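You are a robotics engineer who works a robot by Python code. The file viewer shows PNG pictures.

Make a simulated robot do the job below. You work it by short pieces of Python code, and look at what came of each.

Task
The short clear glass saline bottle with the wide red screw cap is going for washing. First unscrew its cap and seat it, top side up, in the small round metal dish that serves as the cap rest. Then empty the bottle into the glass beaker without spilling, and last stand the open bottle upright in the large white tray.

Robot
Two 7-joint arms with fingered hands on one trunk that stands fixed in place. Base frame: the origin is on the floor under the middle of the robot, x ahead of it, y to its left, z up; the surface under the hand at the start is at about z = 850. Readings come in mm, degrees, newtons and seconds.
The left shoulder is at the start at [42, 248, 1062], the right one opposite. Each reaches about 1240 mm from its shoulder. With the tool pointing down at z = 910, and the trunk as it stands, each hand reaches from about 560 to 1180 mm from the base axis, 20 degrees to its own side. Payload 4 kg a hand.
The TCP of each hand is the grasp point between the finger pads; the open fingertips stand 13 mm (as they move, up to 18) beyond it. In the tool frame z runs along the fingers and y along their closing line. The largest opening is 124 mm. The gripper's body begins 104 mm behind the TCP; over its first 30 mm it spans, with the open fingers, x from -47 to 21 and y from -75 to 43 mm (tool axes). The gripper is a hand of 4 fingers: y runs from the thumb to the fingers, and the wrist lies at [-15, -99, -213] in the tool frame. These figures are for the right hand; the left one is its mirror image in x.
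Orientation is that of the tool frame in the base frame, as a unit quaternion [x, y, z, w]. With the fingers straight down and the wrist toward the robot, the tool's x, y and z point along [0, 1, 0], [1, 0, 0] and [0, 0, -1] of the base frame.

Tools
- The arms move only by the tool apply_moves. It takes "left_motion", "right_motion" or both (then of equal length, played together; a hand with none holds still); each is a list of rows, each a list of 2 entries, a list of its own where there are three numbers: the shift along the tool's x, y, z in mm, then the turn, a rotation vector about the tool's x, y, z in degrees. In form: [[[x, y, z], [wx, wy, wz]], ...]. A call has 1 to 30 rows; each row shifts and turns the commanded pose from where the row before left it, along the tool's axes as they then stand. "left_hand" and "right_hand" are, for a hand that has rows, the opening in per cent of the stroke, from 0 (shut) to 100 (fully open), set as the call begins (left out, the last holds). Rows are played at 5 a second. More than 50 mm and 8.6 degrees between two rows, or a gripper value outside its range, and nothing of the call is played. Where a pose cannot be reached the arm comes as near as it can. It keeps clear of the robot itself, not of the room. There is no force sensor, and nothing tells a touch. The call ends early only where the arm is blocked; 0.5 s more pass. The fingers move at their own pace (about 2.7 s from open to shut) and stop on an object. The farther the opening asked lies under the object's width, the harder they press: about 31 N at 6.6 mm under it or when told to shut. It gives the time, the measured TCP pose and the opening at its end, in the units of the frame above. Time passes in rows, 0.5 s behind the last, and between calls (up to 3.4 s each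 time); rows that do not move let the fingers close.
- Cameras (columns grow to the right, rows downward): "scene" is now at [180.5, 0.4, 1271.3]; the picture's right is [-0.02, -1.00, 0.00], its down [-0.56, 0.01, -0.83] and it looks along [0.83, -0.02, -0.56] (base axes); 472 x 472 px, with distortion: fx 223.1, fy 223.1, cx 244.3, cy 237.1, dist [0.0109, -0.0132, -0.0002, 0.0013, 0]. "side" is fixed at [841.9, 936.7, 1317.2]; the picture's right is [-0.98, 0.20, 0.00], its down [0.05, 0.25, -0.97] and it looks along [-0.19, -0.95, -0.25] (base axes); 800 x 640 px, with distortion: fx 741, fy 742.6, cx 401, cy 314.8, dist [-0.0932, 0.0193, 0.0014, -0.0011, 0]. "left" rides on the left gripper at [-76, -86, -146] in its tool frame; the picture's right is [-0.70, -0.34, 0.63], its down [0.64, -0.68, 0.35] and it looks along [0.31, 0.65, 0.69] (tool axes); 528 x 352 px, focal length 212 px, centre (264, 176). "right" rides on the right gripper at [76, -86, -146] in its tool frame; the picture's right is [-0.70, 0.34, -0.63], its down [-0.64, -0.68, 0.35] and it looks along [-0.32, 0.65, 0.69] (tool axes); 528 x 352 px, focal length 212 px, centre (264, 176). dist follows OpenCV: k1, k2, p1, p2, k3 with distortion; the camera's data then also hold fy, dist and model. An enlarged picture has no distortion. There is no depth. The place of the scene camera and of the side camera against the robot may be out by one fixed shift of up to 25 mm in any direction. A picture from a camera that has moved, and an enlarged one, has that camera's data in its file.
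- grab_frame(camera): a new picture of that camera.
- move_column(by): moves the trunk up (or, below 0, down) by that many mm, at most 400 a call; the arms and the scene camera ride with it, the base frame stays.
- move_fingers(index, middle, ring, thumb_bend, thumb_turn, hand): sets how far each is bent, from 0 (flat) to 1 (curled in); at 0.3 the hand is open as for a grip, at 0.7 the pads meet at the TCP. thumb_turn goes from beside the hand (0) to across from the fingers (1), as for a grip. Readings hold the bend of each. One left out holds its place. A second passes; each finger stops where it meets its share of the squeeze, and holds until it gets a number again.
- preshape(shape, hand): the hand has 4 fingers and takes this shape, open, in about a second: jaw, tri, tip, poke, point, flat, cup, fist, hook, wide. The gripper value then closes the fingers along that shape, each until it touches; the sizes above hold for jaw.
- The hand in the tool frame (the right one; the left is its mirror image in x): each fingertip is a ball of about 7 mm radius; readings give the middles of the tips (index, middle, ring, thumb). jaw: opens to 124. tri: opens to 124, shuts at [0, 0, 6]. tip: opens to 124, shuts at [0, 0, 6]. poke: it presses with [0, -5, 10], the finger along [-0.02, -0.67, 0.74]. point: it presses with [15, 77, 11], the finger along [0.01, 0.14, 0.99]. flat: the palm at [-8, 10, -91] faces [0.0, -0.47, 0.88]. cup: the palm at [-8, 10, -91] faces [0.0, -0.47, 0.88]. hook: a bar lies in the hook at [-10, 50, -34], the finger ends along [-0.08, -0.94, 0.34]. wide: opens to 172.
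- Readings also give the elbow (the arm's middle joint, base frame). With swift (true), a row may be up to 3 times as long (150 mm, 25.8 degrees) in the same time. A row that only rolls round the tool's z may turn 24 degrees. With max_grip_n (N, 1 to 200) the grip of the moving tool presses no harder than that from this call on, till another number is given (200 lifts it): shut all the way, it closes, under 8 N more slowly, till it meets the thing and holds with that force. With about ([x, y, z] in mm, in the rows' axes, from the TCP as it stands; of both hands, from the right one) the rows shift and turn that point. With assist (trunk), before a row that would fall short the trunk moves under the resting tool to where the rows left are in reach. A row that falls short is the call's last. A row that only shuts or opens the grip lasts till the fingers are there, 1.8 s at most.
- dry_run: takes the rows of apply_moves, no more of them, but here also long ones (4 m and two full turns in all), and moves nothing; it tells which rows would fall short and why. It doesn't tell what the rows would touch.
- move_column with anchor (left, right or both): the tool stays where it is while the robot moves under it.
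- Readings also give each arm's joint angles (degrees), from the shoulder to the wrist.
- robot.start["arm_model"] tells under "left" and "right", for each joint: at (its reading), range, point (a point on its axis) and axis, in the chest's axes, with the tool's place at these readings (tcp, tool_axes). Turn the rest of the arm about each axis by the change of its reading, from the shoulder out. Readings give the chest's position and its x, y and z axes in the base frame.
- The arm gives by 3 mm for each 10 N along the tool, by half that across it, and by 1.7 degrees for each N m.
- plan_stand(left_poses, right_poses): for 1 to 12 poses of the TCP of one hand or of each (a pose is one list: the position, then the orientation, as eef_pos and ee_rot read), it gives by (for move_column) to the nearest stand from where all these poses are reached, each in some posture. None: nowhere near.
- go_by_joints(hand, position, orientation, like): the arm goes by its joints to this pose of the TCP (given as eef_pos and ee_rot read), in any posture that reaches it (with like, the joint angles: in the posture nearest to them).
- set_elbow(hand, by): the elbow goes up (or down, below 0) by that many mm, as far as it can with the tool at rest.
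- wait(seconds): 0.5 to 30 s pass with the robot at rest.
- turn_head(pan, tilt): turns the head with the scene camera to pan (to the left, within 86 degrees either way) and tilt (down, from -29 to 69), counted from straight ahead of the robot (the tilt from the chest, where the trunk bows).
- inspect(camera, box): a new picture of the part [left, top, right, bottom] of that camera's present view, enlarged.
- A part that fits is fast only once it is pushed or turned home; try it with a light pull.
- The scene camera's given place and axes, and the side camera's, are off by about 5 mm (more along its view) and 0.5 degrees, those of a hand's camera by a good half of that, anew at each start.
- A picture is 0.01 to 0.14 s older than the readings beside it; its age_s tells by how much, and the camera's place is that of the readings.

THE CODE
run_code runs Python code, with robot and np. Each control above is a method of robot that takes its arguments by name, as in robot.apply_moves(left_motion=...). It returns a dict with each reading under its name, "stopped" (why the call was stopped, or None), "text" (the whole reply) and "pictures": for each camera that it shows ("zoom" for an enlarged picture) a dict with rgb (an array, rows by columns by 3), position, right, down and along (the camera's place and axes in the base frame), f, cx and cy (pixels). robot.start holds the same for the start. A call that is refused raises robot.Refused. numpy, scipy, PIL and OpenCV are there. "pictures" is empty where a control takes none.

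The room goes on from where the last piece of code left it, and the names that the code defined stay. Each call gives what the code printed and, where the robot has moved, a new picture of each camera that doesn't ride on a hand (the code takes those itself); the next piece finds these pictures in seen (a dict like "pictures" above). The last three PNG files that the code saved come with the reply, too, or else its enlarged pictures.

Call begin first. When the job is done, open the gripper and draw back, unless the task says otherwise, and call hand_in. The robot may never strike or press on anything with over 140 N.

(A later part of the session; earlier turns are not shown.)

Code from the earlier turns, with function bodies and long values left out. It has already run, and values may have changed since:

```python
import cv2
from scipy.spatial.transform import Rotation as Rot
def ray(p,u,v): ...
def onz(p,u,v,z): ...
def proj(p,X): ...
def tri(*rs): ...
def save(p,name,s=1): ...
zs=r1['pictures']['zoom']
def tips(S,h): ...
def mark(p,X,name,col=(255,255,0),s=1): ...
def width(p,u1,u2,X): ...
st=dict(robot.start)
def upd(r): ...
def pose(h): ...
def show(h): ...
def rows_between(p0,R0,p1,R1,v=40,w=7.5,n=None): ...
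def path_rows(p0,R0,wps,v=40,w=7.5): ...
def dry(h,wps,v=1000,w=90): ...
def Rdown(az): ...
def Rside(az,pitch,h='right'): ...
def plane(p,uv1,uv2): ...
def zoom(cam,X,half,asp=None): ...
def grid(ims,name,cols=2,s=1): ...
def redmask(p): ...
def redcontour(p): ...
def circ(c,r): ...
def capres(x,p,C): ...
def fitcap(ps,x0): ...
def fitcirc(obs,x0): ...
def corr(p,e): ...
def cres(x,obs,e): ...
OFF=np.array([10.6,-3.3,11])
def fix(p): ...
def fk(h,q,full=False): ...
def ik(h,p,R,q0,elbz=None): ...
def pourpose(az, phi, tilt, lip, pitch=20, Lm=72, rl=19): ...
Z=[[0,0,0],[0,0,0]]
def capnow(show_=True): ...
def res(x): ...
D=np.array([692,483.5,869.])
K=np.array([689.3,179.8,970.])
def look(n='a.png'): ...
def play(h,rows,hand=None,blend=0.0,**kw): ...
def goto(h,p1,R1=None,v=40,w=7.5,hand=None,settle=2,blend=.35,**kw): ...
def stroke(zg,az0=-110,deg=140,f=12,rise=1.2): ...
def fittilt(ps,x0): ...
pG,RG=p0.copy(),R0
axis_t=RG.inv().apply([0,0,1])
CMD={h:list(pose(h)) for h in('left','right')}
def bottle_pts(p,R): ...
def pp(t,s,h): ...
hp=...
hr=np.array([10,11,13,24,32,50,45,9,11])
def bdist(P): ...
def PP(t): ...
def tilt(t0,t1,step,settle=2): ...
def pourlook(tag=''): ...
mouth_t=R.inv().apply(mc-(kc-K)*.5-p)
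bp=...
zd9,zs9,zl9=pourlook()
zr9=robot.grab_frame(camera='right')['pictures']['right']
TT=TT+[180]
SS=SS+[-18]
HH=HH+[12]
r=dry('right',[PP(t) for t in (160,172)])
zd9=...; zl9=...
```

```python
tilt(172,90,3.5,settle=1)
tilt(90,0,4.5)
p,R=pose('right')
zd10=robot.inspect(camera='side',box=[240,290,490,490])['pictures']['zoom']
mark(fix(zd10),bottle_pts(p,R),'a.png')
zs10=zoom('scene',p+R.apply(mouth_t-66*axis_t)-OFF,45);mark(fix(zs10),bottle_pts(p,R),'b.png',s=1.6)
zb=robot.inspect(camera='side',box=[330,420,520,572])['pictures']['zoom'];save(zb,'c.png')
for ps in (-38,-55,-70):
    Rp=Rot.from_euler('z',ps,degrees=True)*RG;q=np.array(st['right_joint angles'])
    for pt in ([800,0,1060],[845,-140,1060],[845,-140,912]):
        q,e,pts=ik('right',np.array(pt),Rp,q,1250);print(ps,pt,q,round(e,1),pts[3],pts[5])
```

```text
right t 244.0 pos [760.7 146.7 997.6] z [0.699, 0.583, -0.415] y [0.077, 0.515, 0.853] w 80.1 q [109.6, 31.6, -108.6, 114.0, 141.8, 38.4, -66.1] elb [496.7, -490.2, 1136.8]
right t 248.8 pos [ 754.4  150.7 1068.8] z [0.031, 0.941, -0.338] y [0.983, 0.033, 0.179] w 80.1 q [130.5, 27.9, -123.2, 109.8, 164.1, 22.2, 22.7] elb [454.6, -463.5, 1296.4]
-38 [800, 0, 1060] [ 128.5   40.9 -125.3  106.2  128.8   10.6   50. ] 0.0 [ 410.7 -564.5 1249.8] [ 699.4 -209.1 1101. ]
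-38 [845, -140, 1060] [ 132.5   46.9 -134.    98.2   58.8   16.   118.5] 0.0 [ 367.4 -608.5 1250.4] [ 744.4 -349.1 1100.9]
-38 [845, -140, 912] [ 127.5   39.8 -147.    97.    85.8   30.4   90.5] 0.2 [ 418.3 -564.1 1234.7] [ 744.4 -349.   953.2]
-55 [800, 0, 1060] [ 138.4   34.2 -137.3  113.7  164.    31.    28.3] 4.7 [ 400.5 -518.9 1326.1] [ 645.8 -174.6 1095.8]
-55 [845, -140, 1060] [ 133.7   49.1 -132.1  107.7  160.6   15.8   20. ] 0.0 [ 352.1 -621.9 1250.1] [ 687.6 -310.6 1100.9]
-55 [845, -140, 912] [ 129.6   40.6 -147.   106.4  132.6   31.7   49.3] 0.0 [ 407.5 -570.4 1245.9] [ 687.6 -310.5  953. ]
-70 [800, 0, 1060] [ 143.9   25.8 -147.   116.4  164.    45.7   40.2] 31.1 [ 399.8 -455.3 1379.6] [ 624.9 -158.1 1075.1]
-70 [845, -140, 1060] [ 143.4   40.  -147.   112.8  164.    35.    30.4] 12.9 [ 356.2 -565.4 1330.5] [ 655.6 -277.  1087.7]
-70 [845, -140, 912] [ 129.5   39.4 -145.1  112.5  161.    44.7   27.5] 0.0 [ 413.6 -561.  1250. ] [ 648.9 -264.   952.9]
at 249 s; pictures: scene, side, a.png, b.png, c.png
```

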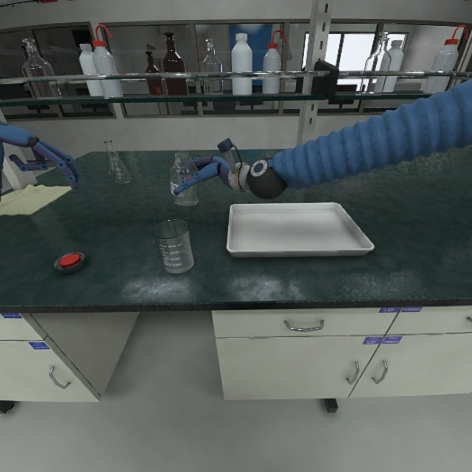

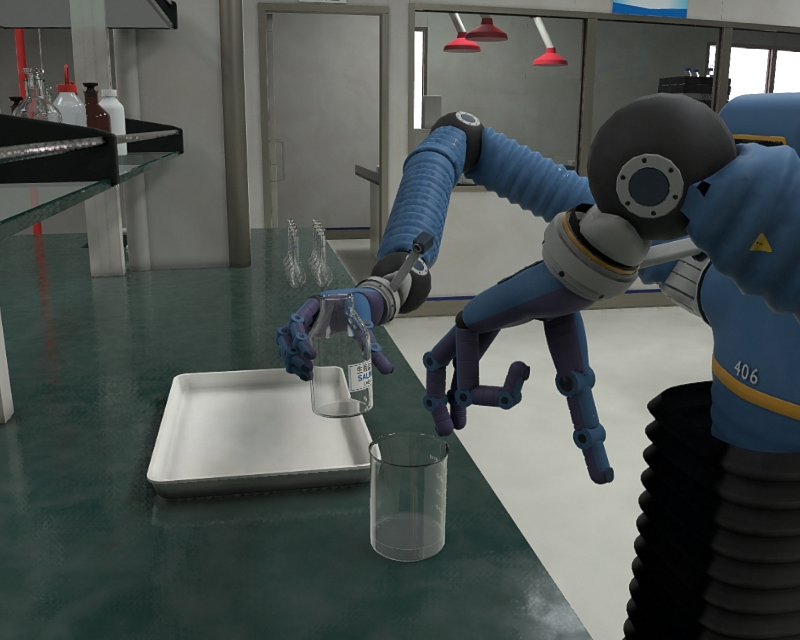

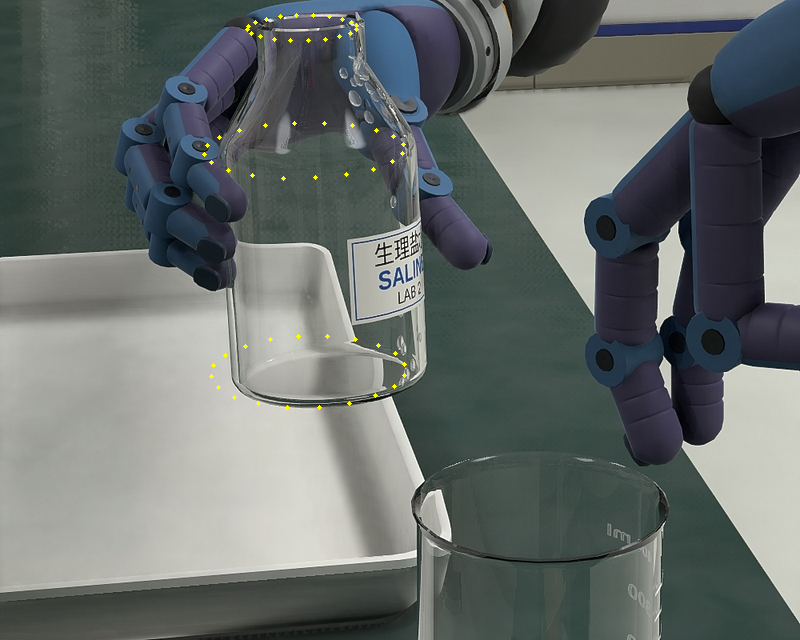

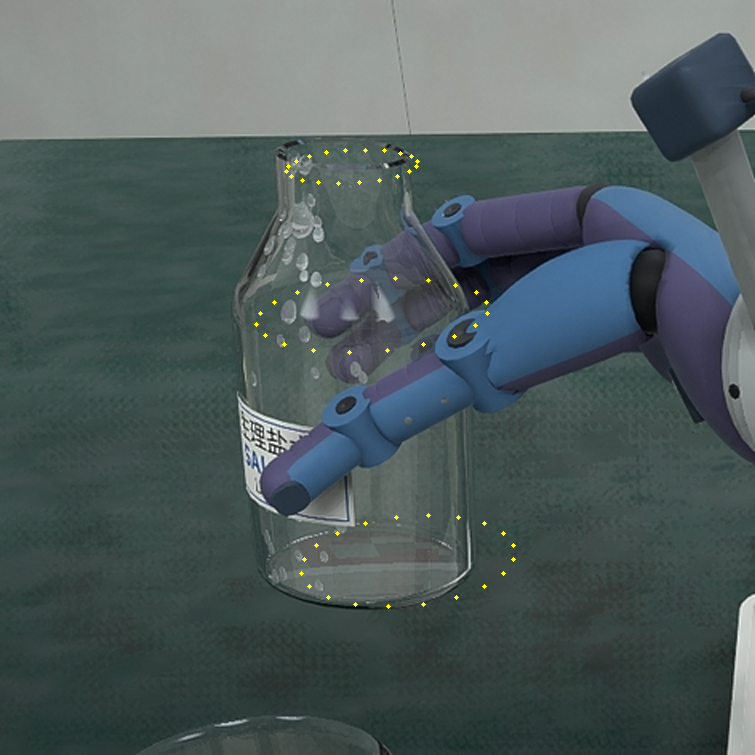

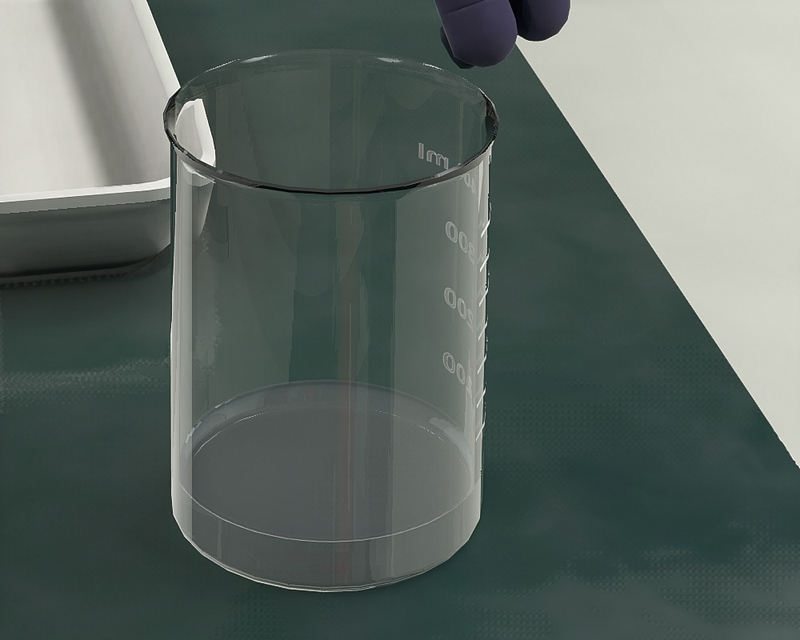

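```python
mc,e1=tri(ray(fix(zd10),309,24),ray(fix(zs10),342/1.6,152/1.6))
bc,e2=tri(ray(fix(zd10),329,378),ray(fix(zs10),366/1.6,568/1.6))
ax=(mc-bc);print(mc,bc,e1,e2,np.linalg.norm(ax),np.degrees(ax[:2]/ax[2]));ax/=np.linalg.norm(ax)
p,R=pose('right');mouth_t=R.inv().apply(mc-p);axis_t=R.inv().apply(ax)
cr=np.cross(ax,[0,0,1]);Rl=Rot.from_rotvec(cr/np.linalg.norm(cr)*np.arcsin(np.linalg.norm(cr)))*R
print('wrist rel',Rl.apply([-15,-99,-213]),'bottom rel',Rl.apply(mouth_t-132*axis_t))
Rp=Rot.from_euler('z',-8,degrees=True)*Rl
bt=Rp.apply(mouth_t-132*axis_t)
TP=np.array([865,-130,853.])
dry('right',[(TP-bt+[0,0,140],Rp),(TP-bt,Rp),(TP-bt-Rp.apply([0,0,90]),Rp)])
goto('left',[620,470,1150],Rdown(-55),v=25)
goto('right',TP-bt+[0,0,140],Rp,v=16,w=2)
goto('right',TP-bt+[0,0,50],Rp,v=12,w=2)
def traylook():
    p,R=pose('right');c=p+R.apply(mouth_t-66*axis_t)
    zd=zoom('side',c-OFF,70);zs=zoom('scene',c-OFF,40)
    mark(fix(zd),bottle_pts(p,R),'a.png');mark(fix(zs),bottle_pts(p,R),'b.png',s=1.6);return zd,zs
zd11,zs11=traylook()
```

```text
[ 765.2  140.9 1143.7] [ 761.2  151.  1014.2] [np.float64(1.3539901912782066), np.float64(1.3539901912777847)] [np.float64(0.8345146415652285), np.float64(0.8345146415652056)] 129.91418519140882 [ 1.8 -4.5]
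wrist rel [-102.6 -205.    53.3] bottom rel [  8.5  -3.9 -56.3]
every row is in reach
right fingertips at the last pose, as now bent (base frame): [[884.0, -202.0, 959.0], [888.0, -208.0, 944.0], [887.0, -219.0, 931.0], [803.0, -196.0, 934.0]]
left t 250.5 pos [ 618.2  469.9 1150.9] z [0.003, -0.001, -1.0] y [0.572, -0.82, 0.003] w 119.5 q [110.3, 74.9, -68.6, 103.0, 115.2, -86.2, -19.8] elb [203.8, 740.1, 1117.9]
right t 255.1 pos [ 856.8 -121.8 1050.5] z [0.161, 0.898, -0.41] y [0.975, -0.081, 0.205] w 80.2 q [127.9, 49.0, -124.4, 102.1, 142.8, 3.8, 29.2] elb [368.8, -620.4, 1220.6]
right t 257.1 pos [ 857.6 -127.7  959.3] z [0.173, 0.895, -0.411] y [0.973, -0.091, 0.212] w 80.2 q [117.3, 50.6, -120.3, 102.3, 136.8, 7.9, 27.7] elb [384.3, -631.9, 1159.7]
at 257 s; pictures: scene, side, a.png, b.png
```

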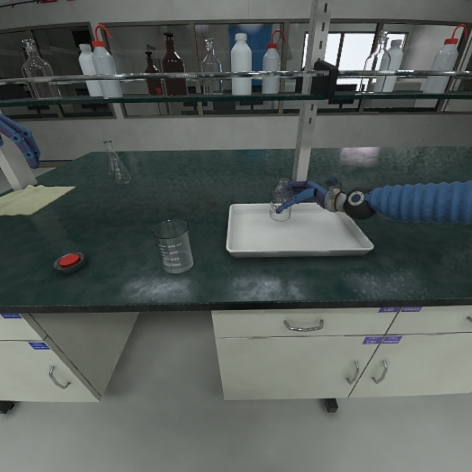

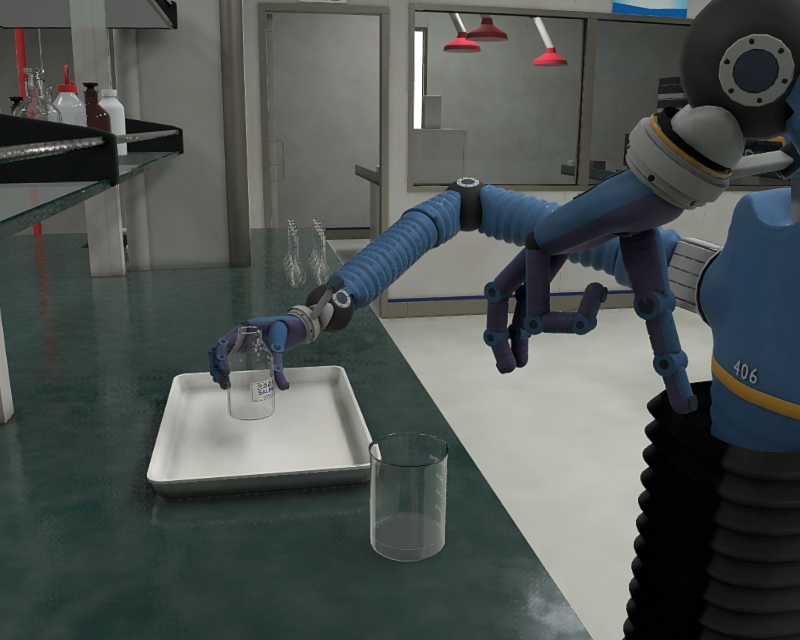

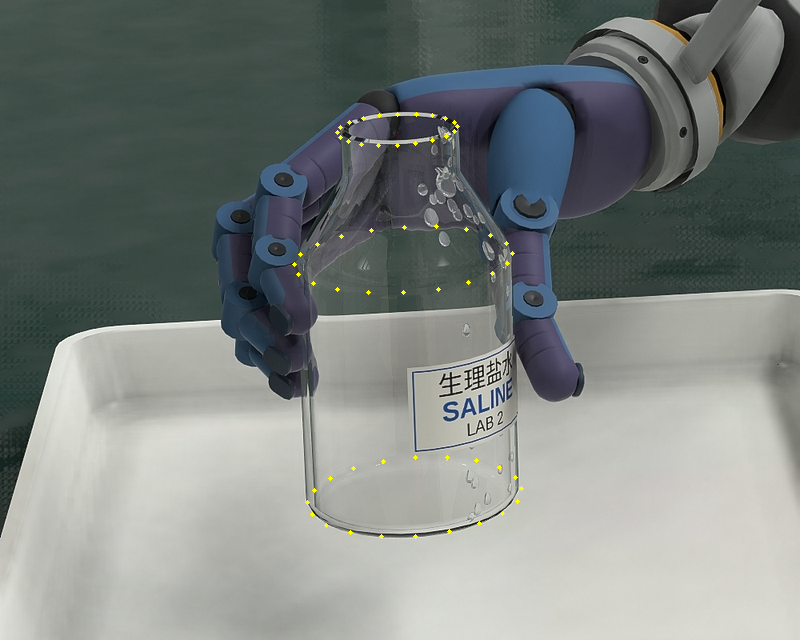

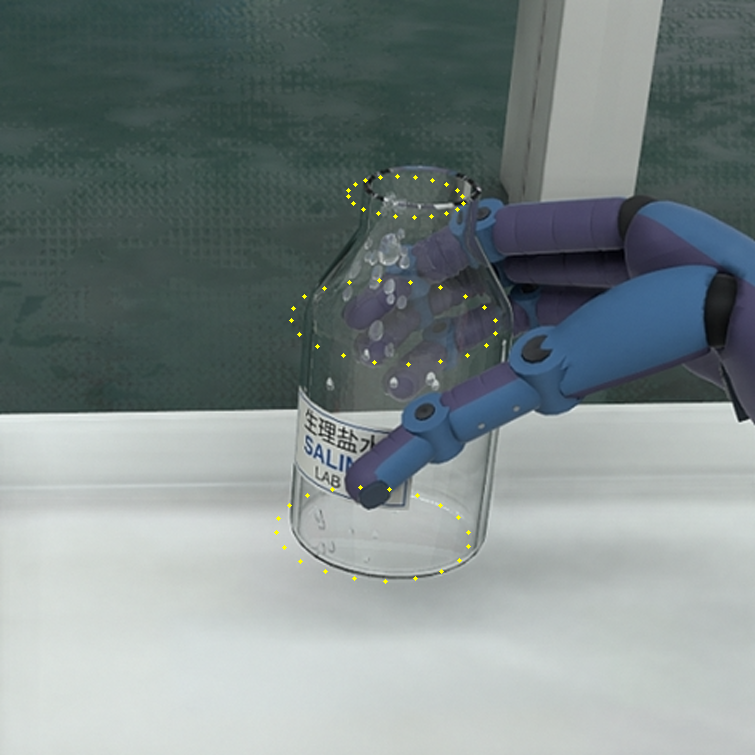

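```python
base=TP-bt
goto('right',base+[0,0,12],Rp,v=8)
def snap(): return robot.inspect(camera='side',box=[185,340,335,460])['pictures']['zoom']
s0=snap();p,R=pose('right')
lab=proj(fix(s0),p+R.apply(mouth_t-92*axis_t)+[-12,32,0])[0].astype(int);print(lab)
def gray(s):return cv2.cvtColor(s['rgb'],cv2.COLOR_RGB2GRAY).astype(np.float32)
Tm=gray(s0)[lab[1]-35:lab[1]+35,lab[0]-30:lab[0]+30]
def track(s):
    r=cv2.matchTemplate(gray(s),Tm,cv2.TM_CCOEFF_NORMED);_,mx,_,(x,y)=cv2.minMaxLoc(r)
    a_,b_,c_=r[y-1,x],r[y,x],r[y+1,x];return x,y+.5*(a_-c_)/(a_-2*b_+c_),mx
last=track(s0);print(last);slow=0
for i in range(8):
    play('right',[[CMD['right'][1].inv().apply([0,0,-2.]).tolist(),[0,0,0]],Z])
    s1=snap();t_=track(s1);dy=t_[1]-last[1];last=t_
    print(i,'cmd',CMD['right'][0][2].round(1),'meas',st['right_eef_pos'],'dy px',round(float(dy),1),t_[0],round(t_[2],2))
    if dy<2.5: break
grid([s0,s1],'a.png',s=.85)
```

```text
right t 258.8 pos [ 857.2 -125.   921.8] z [0.173, 0.895, -0.411] y [0.973, -0.091, 0.212] w 80.1 q [111.8, 51.0, -116.6, 101.8, 136.5, 8.4, 24.5] elb [388.5, -633.5, 1123.0]
[408 427]
(378, np.float32(391.99765), 0.9999984502792358)
0 cmd 919.5 meas [858.5, -124.9, 918.2] dy px 6.8 378 0.96
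1 cmd 917.5 meas [856.9, -126.4, 916.5] dy px 8.5 380 0.93
2 cmd 915.5 meas [857.8, -125.9, 915.0] dy px 7.0 380 0.94
3 cmd 913.5 meas [856.8, -126.7, 913.2] dy px 2.0 381 0.94
at 261 s; pictures: scene, side, a.png
```

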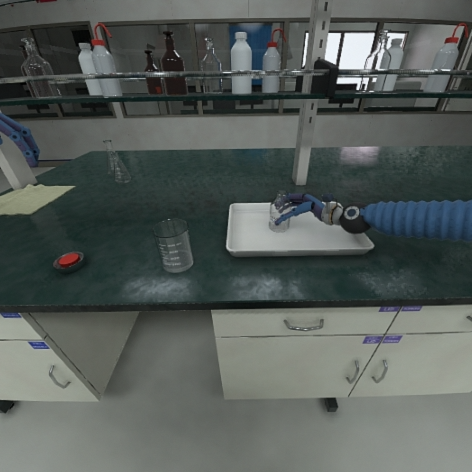

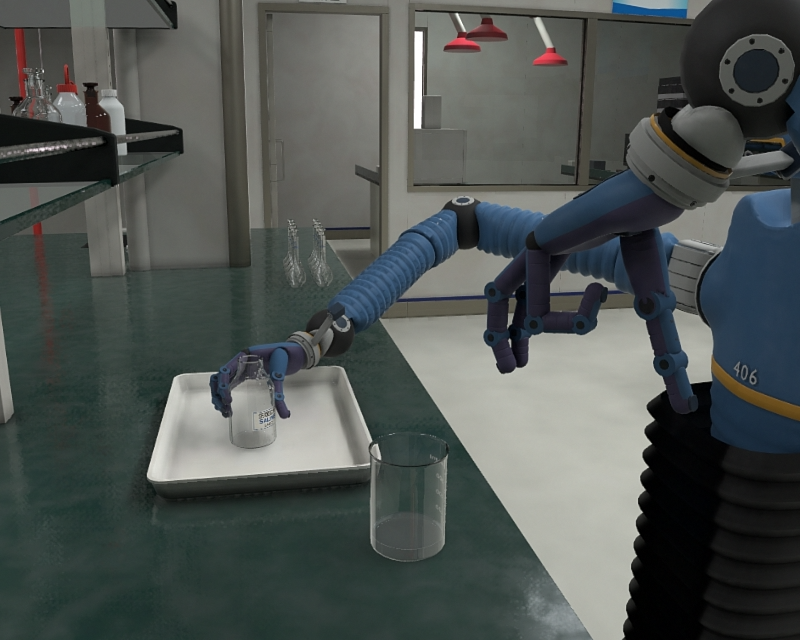

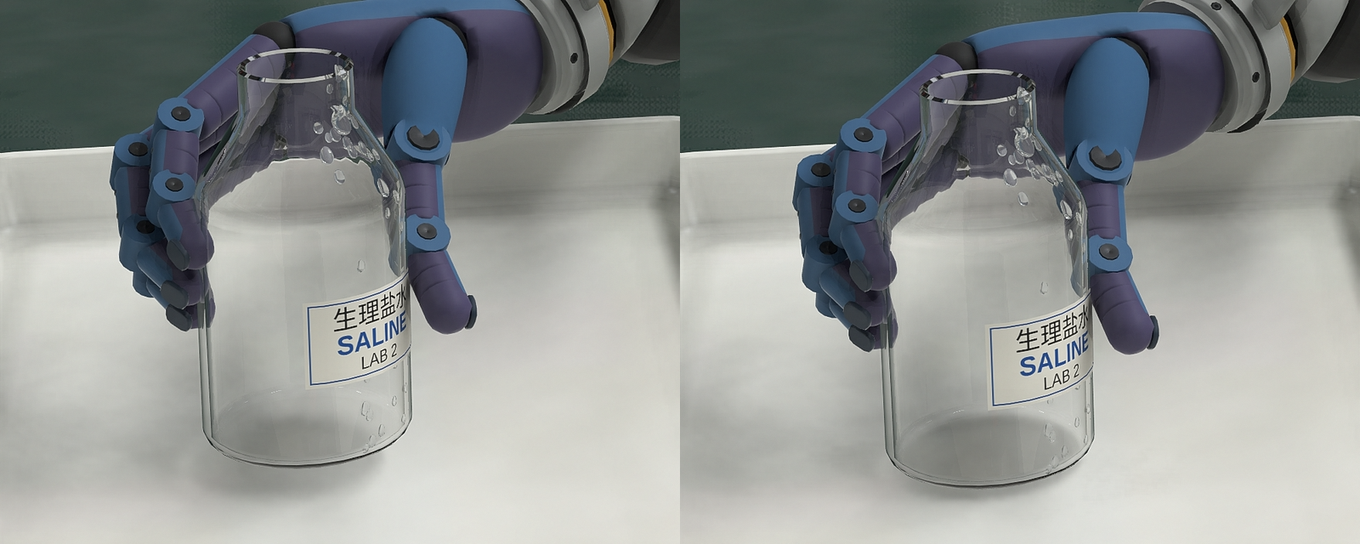

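```python
play('right',[[CMD['right'][1].inv().apply([0,0,-1.5]).tolist(),[0,0,0]],Z,Z])
s2=snap();t_=track(s2);print(CMD['right'][0],st['right_eef_pos'],t_[1]-last[1],t_);last=t_
zs12=zoom('scene',TP+[0,0,40]-OFF,35);save(s2,'a.png');save(zs12,'b.png',1.6)
```

```text
[ 857.2 -125.   912. ] [858.4, -125.7, 912.3] 3.8876953 (378, np.float32(420.15317), 0.9122104048728943)
at 262 s; pictures: scene, side, a.png, b.png
```

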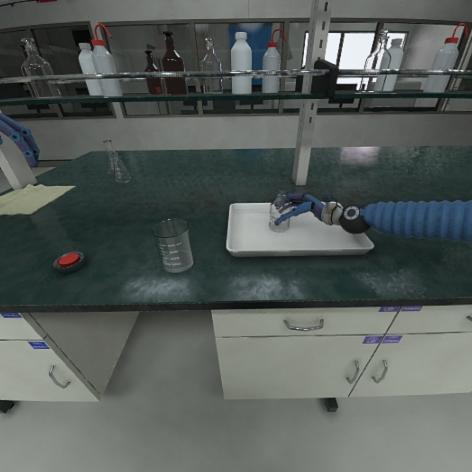

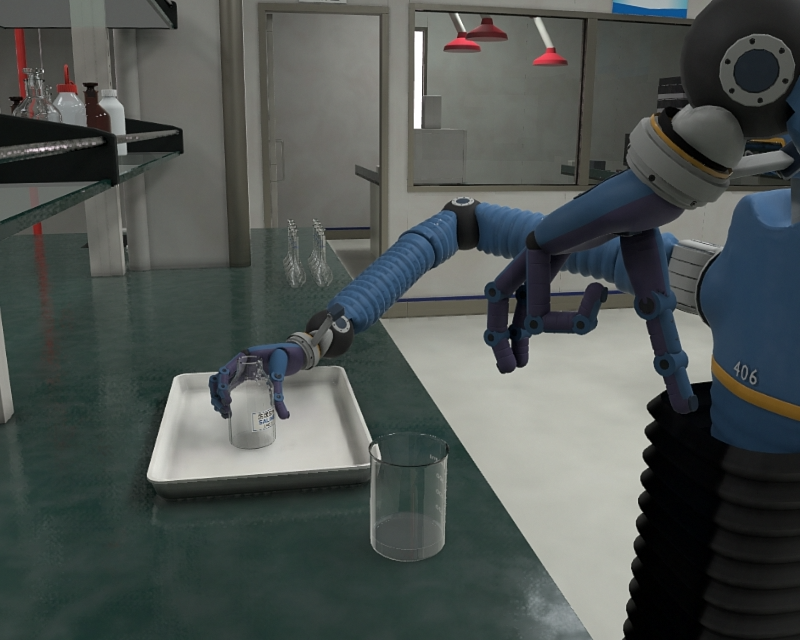

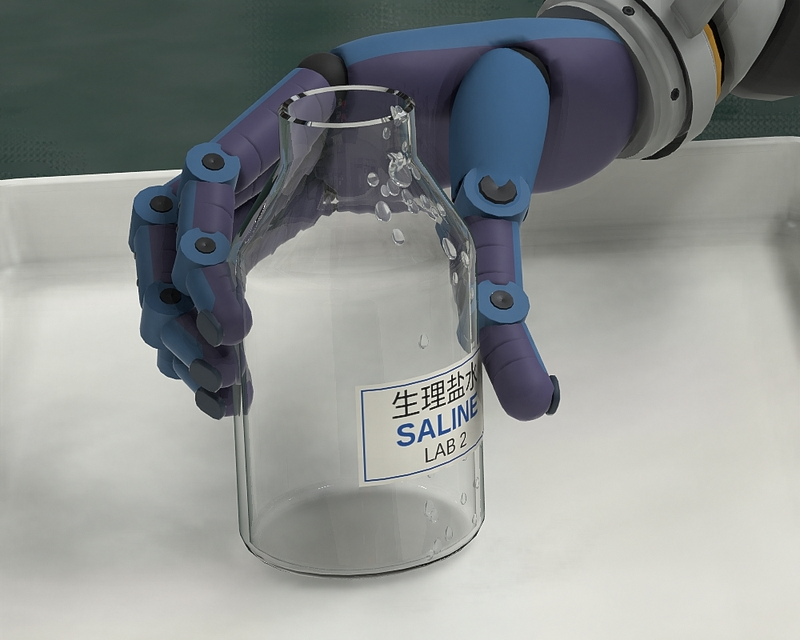

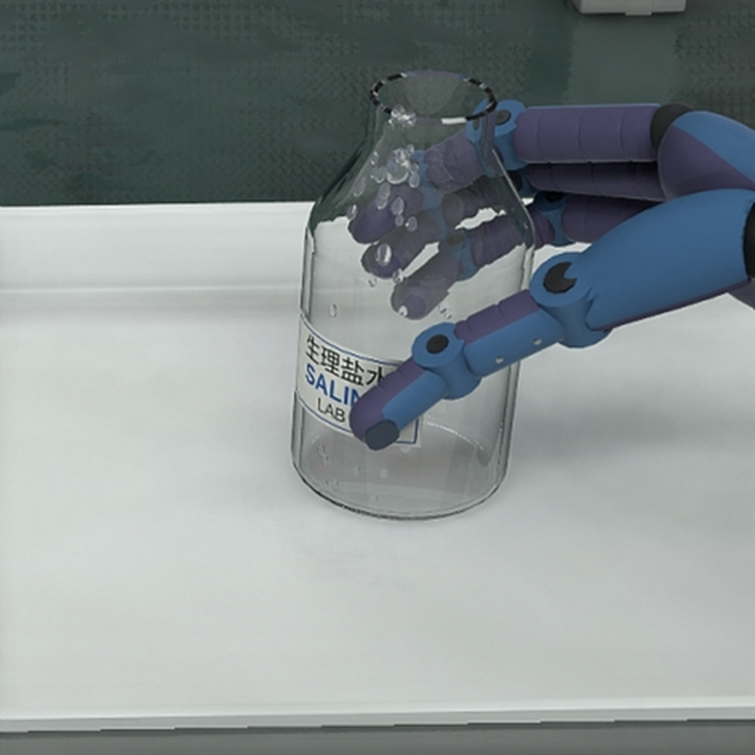

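```python
hist=[]
for i in range(6):
    play('right',[[CMD['right'][1].inv().apply([0,0,-1.5]).tolist(),[0,0,0]],Z,Z])
    s2=snap();t_=track(s2);dy=float(t_[1]-last[1]);last=t_;hist.append(dy)
    print(CMD['right'][0][2].round(1),st['right_eef_pos'],round(dy,1),t_[0])
    if len(hist)>1 and hist[-1]+hist[-2]<3: break
save(s2,'a.png')
```

```text
910.5 [857.6, -126.3, 911.6] 0.8 380
909.0 [858.0, -126.5, 911.2] -0.1 379
at 264 s; pictures: scene, side, a.png
```

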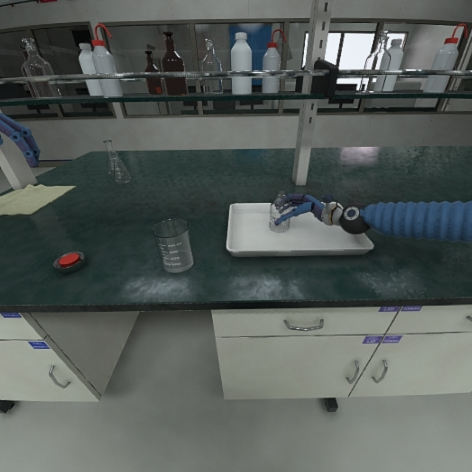

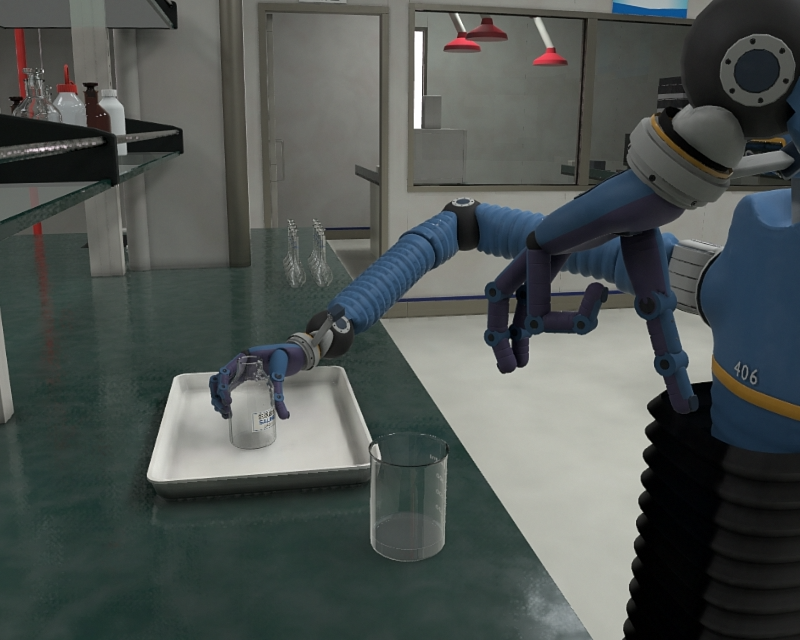

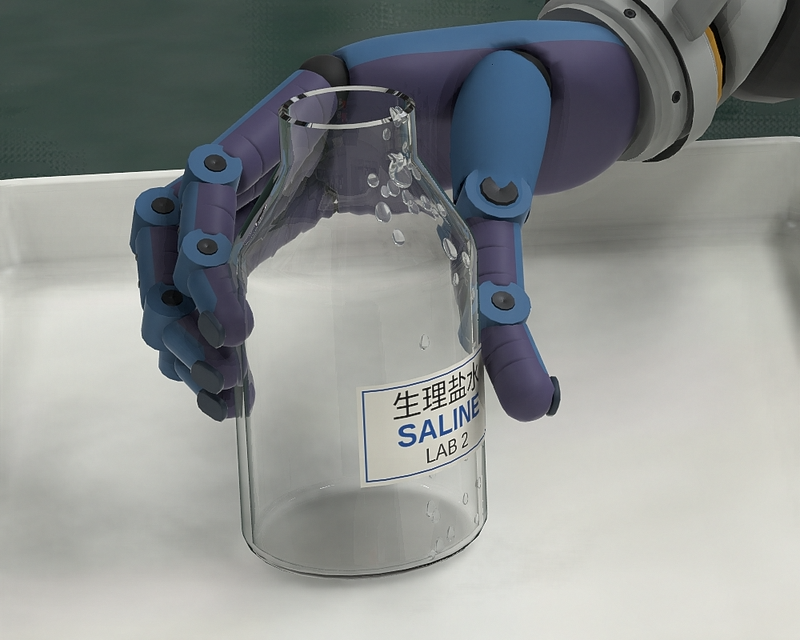

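```python
play('right',[[CMD['right'][1].inv().apply([0,0,1.5]).tolist(),[0,0,0]],Z,Z],hand=0,max_grip_n=5)
play('right',[Z]*8,hand=100);show('right')
s3=snap()
p0,R0=CMD['right']
goto('right',p0+R0.apply([0,3,-100]),v=10)
goto('right',CMD['right'][0]+[-40,-40,170],v=25)
s4=snap();print(track(s3),track(s4))
grid([s3,s4],'a.png',s=.85)
```

```text
right t 267.6 pos [ 857.8 -126.2  911.9] z [0.174, 0.895, -0.411] y [0.973, -0.092, 0.211] w 114.6 q [110.2, 51.1, -115.7, 101.5, 135.5, 8.6, 24.5] elb [389.4, -631.2, 1113.0]
right t 271.9 pos [ 845.  -215.8  952.7] z [0.174, 0.895, -0.411] y [0.973, -0.092, 0.211] w 114.6 q [105.7, 60.9, -104.6, 102.0, 130.6, -2.9, 25.3] elb [326.3, -684.0, 1084.8]
right t 274.4 pos [ 805.2 -255.4 1121.3] z [0.174, 0.895, -0.411] y [0.973, -0.092, 0.211] w 114.6 q [130.6, 64.7, -116.6, 104.9, 129.9, -11.8, 37.4] elb [265.8, -704.1, 1179.3]
(380, np.float32(421.55722), 0.863593578338623) (380, np.float32(421.5708), 0.8876407146453857)
at 275 s; pictures: scene, side, a.png
```

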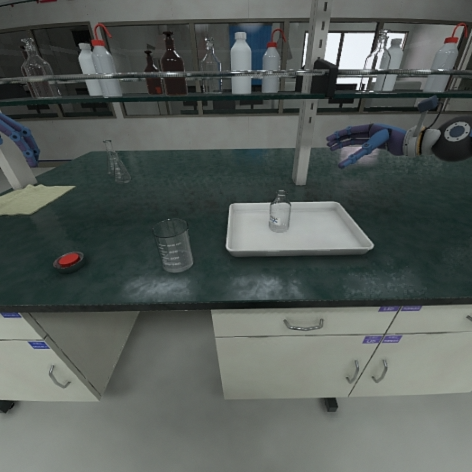

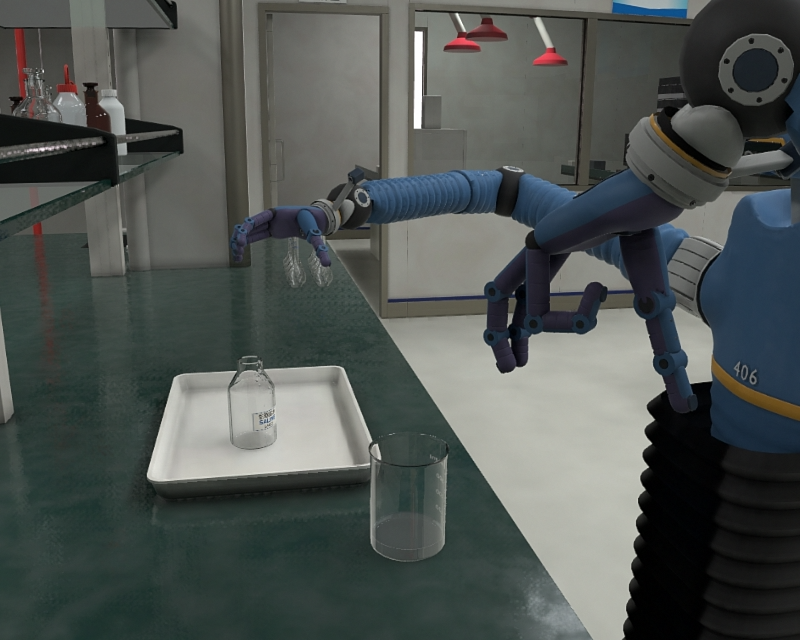

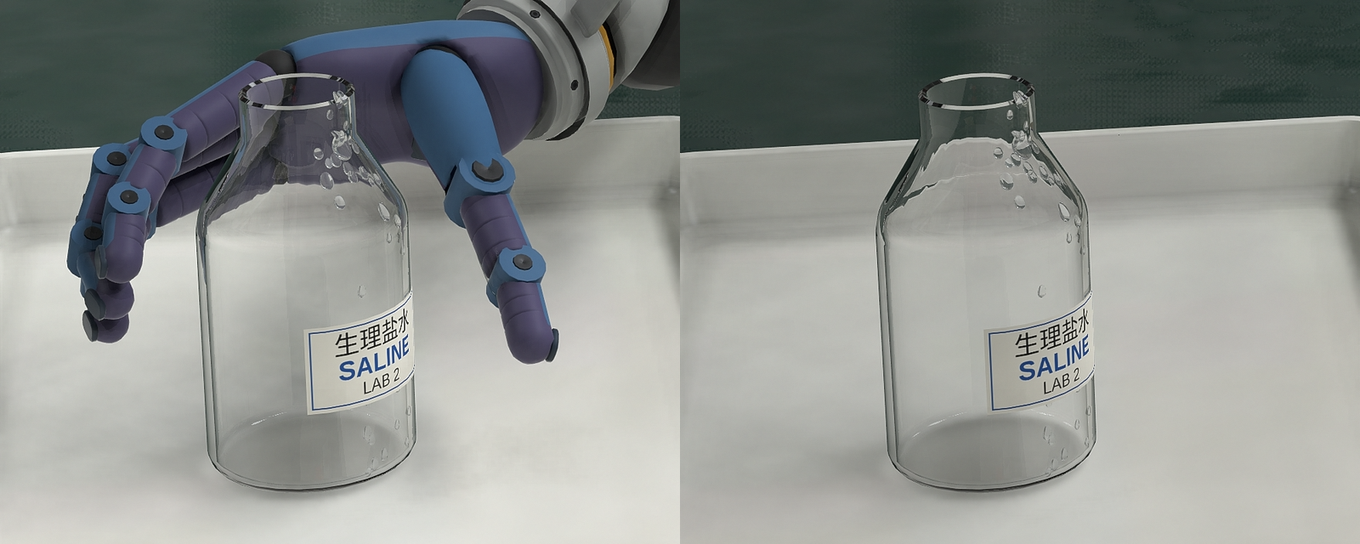

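```python
upd(robot.preshape(shape='jaw',hand='left'))
upd(robot.wait(seconds=2));show('left');show('right')
f1=robot.inspect(camera='scene',box=[40,180,220,300])['pictures']['zoom']
f2=robot.inspect(camera='side',box=[300,420,540,612])['pictures']['zoom']
f3=zoom('left',D,30);f4=zoom('left',K-[0,0,90],50)
grid([zs,f1],'a.png',s=1.4);save(f2,'b.png');grid([f3,f4],'c.png',s=1.3)
```

```text
left t 280.4 pos [ 618.3  469.7 1152.1] z [0.003, -0.001, -1.0] y [0.572, -0.82, 0.003] w 116.0 q [111.1, 74.7, -68.2, 102.4, 115.4, -86.9, -19.8] elb [205.4, 740.6, 1111.2]
right t 280.4 pos [ 805.1 -255.4 1121.1] z [0.174, 0.895, -0.411] y [0.973, -0.092, 0.211] w 114.6 q [130.5, 64.7, -116.5, 104.9, 129.9, -11.8, 37.4] elb [265.8, -704.1, 1179.3]
at 284 s; pictures: scene, side, a.png, b.png, c.png
```

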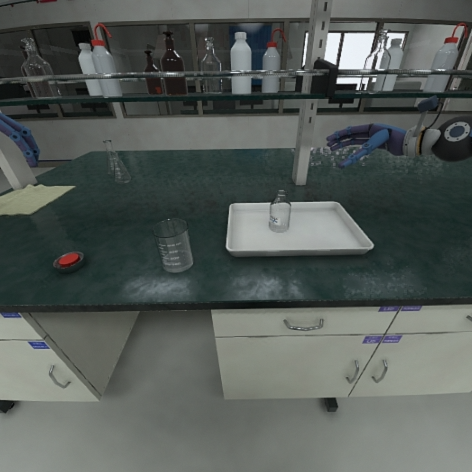

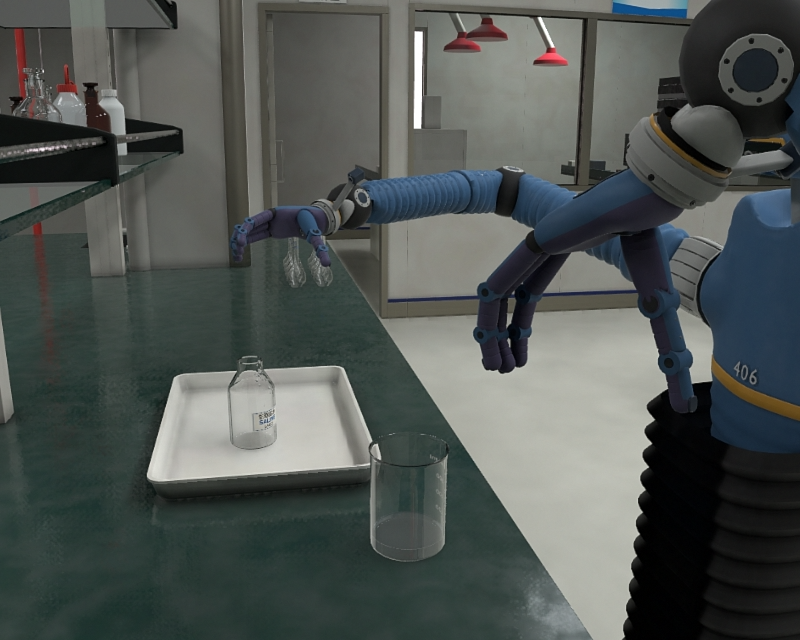

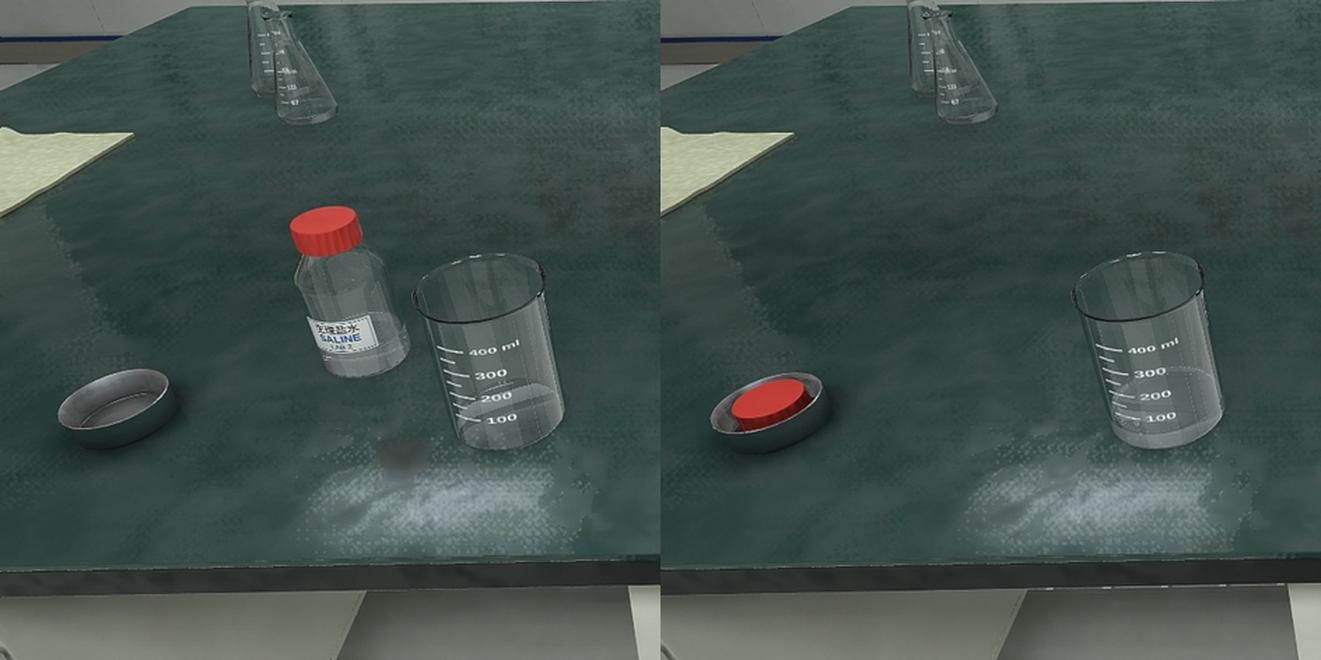

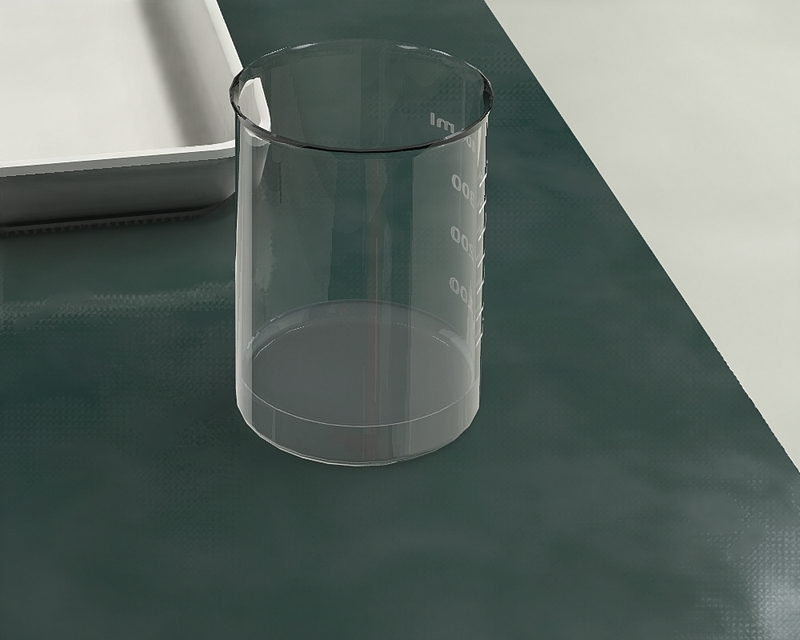

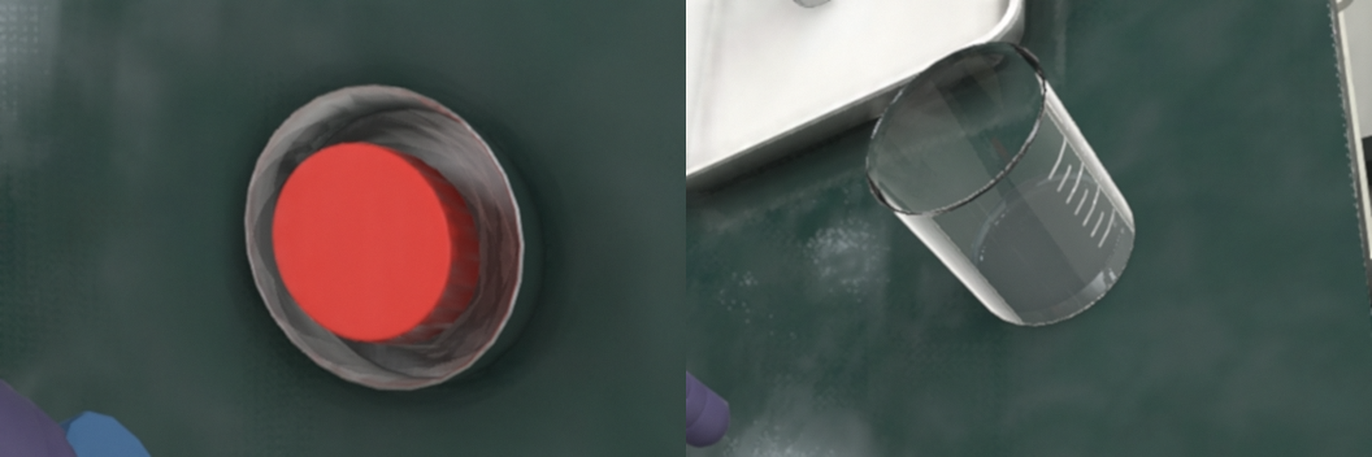

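Request:
hand_in()

```text
Handed in.
```

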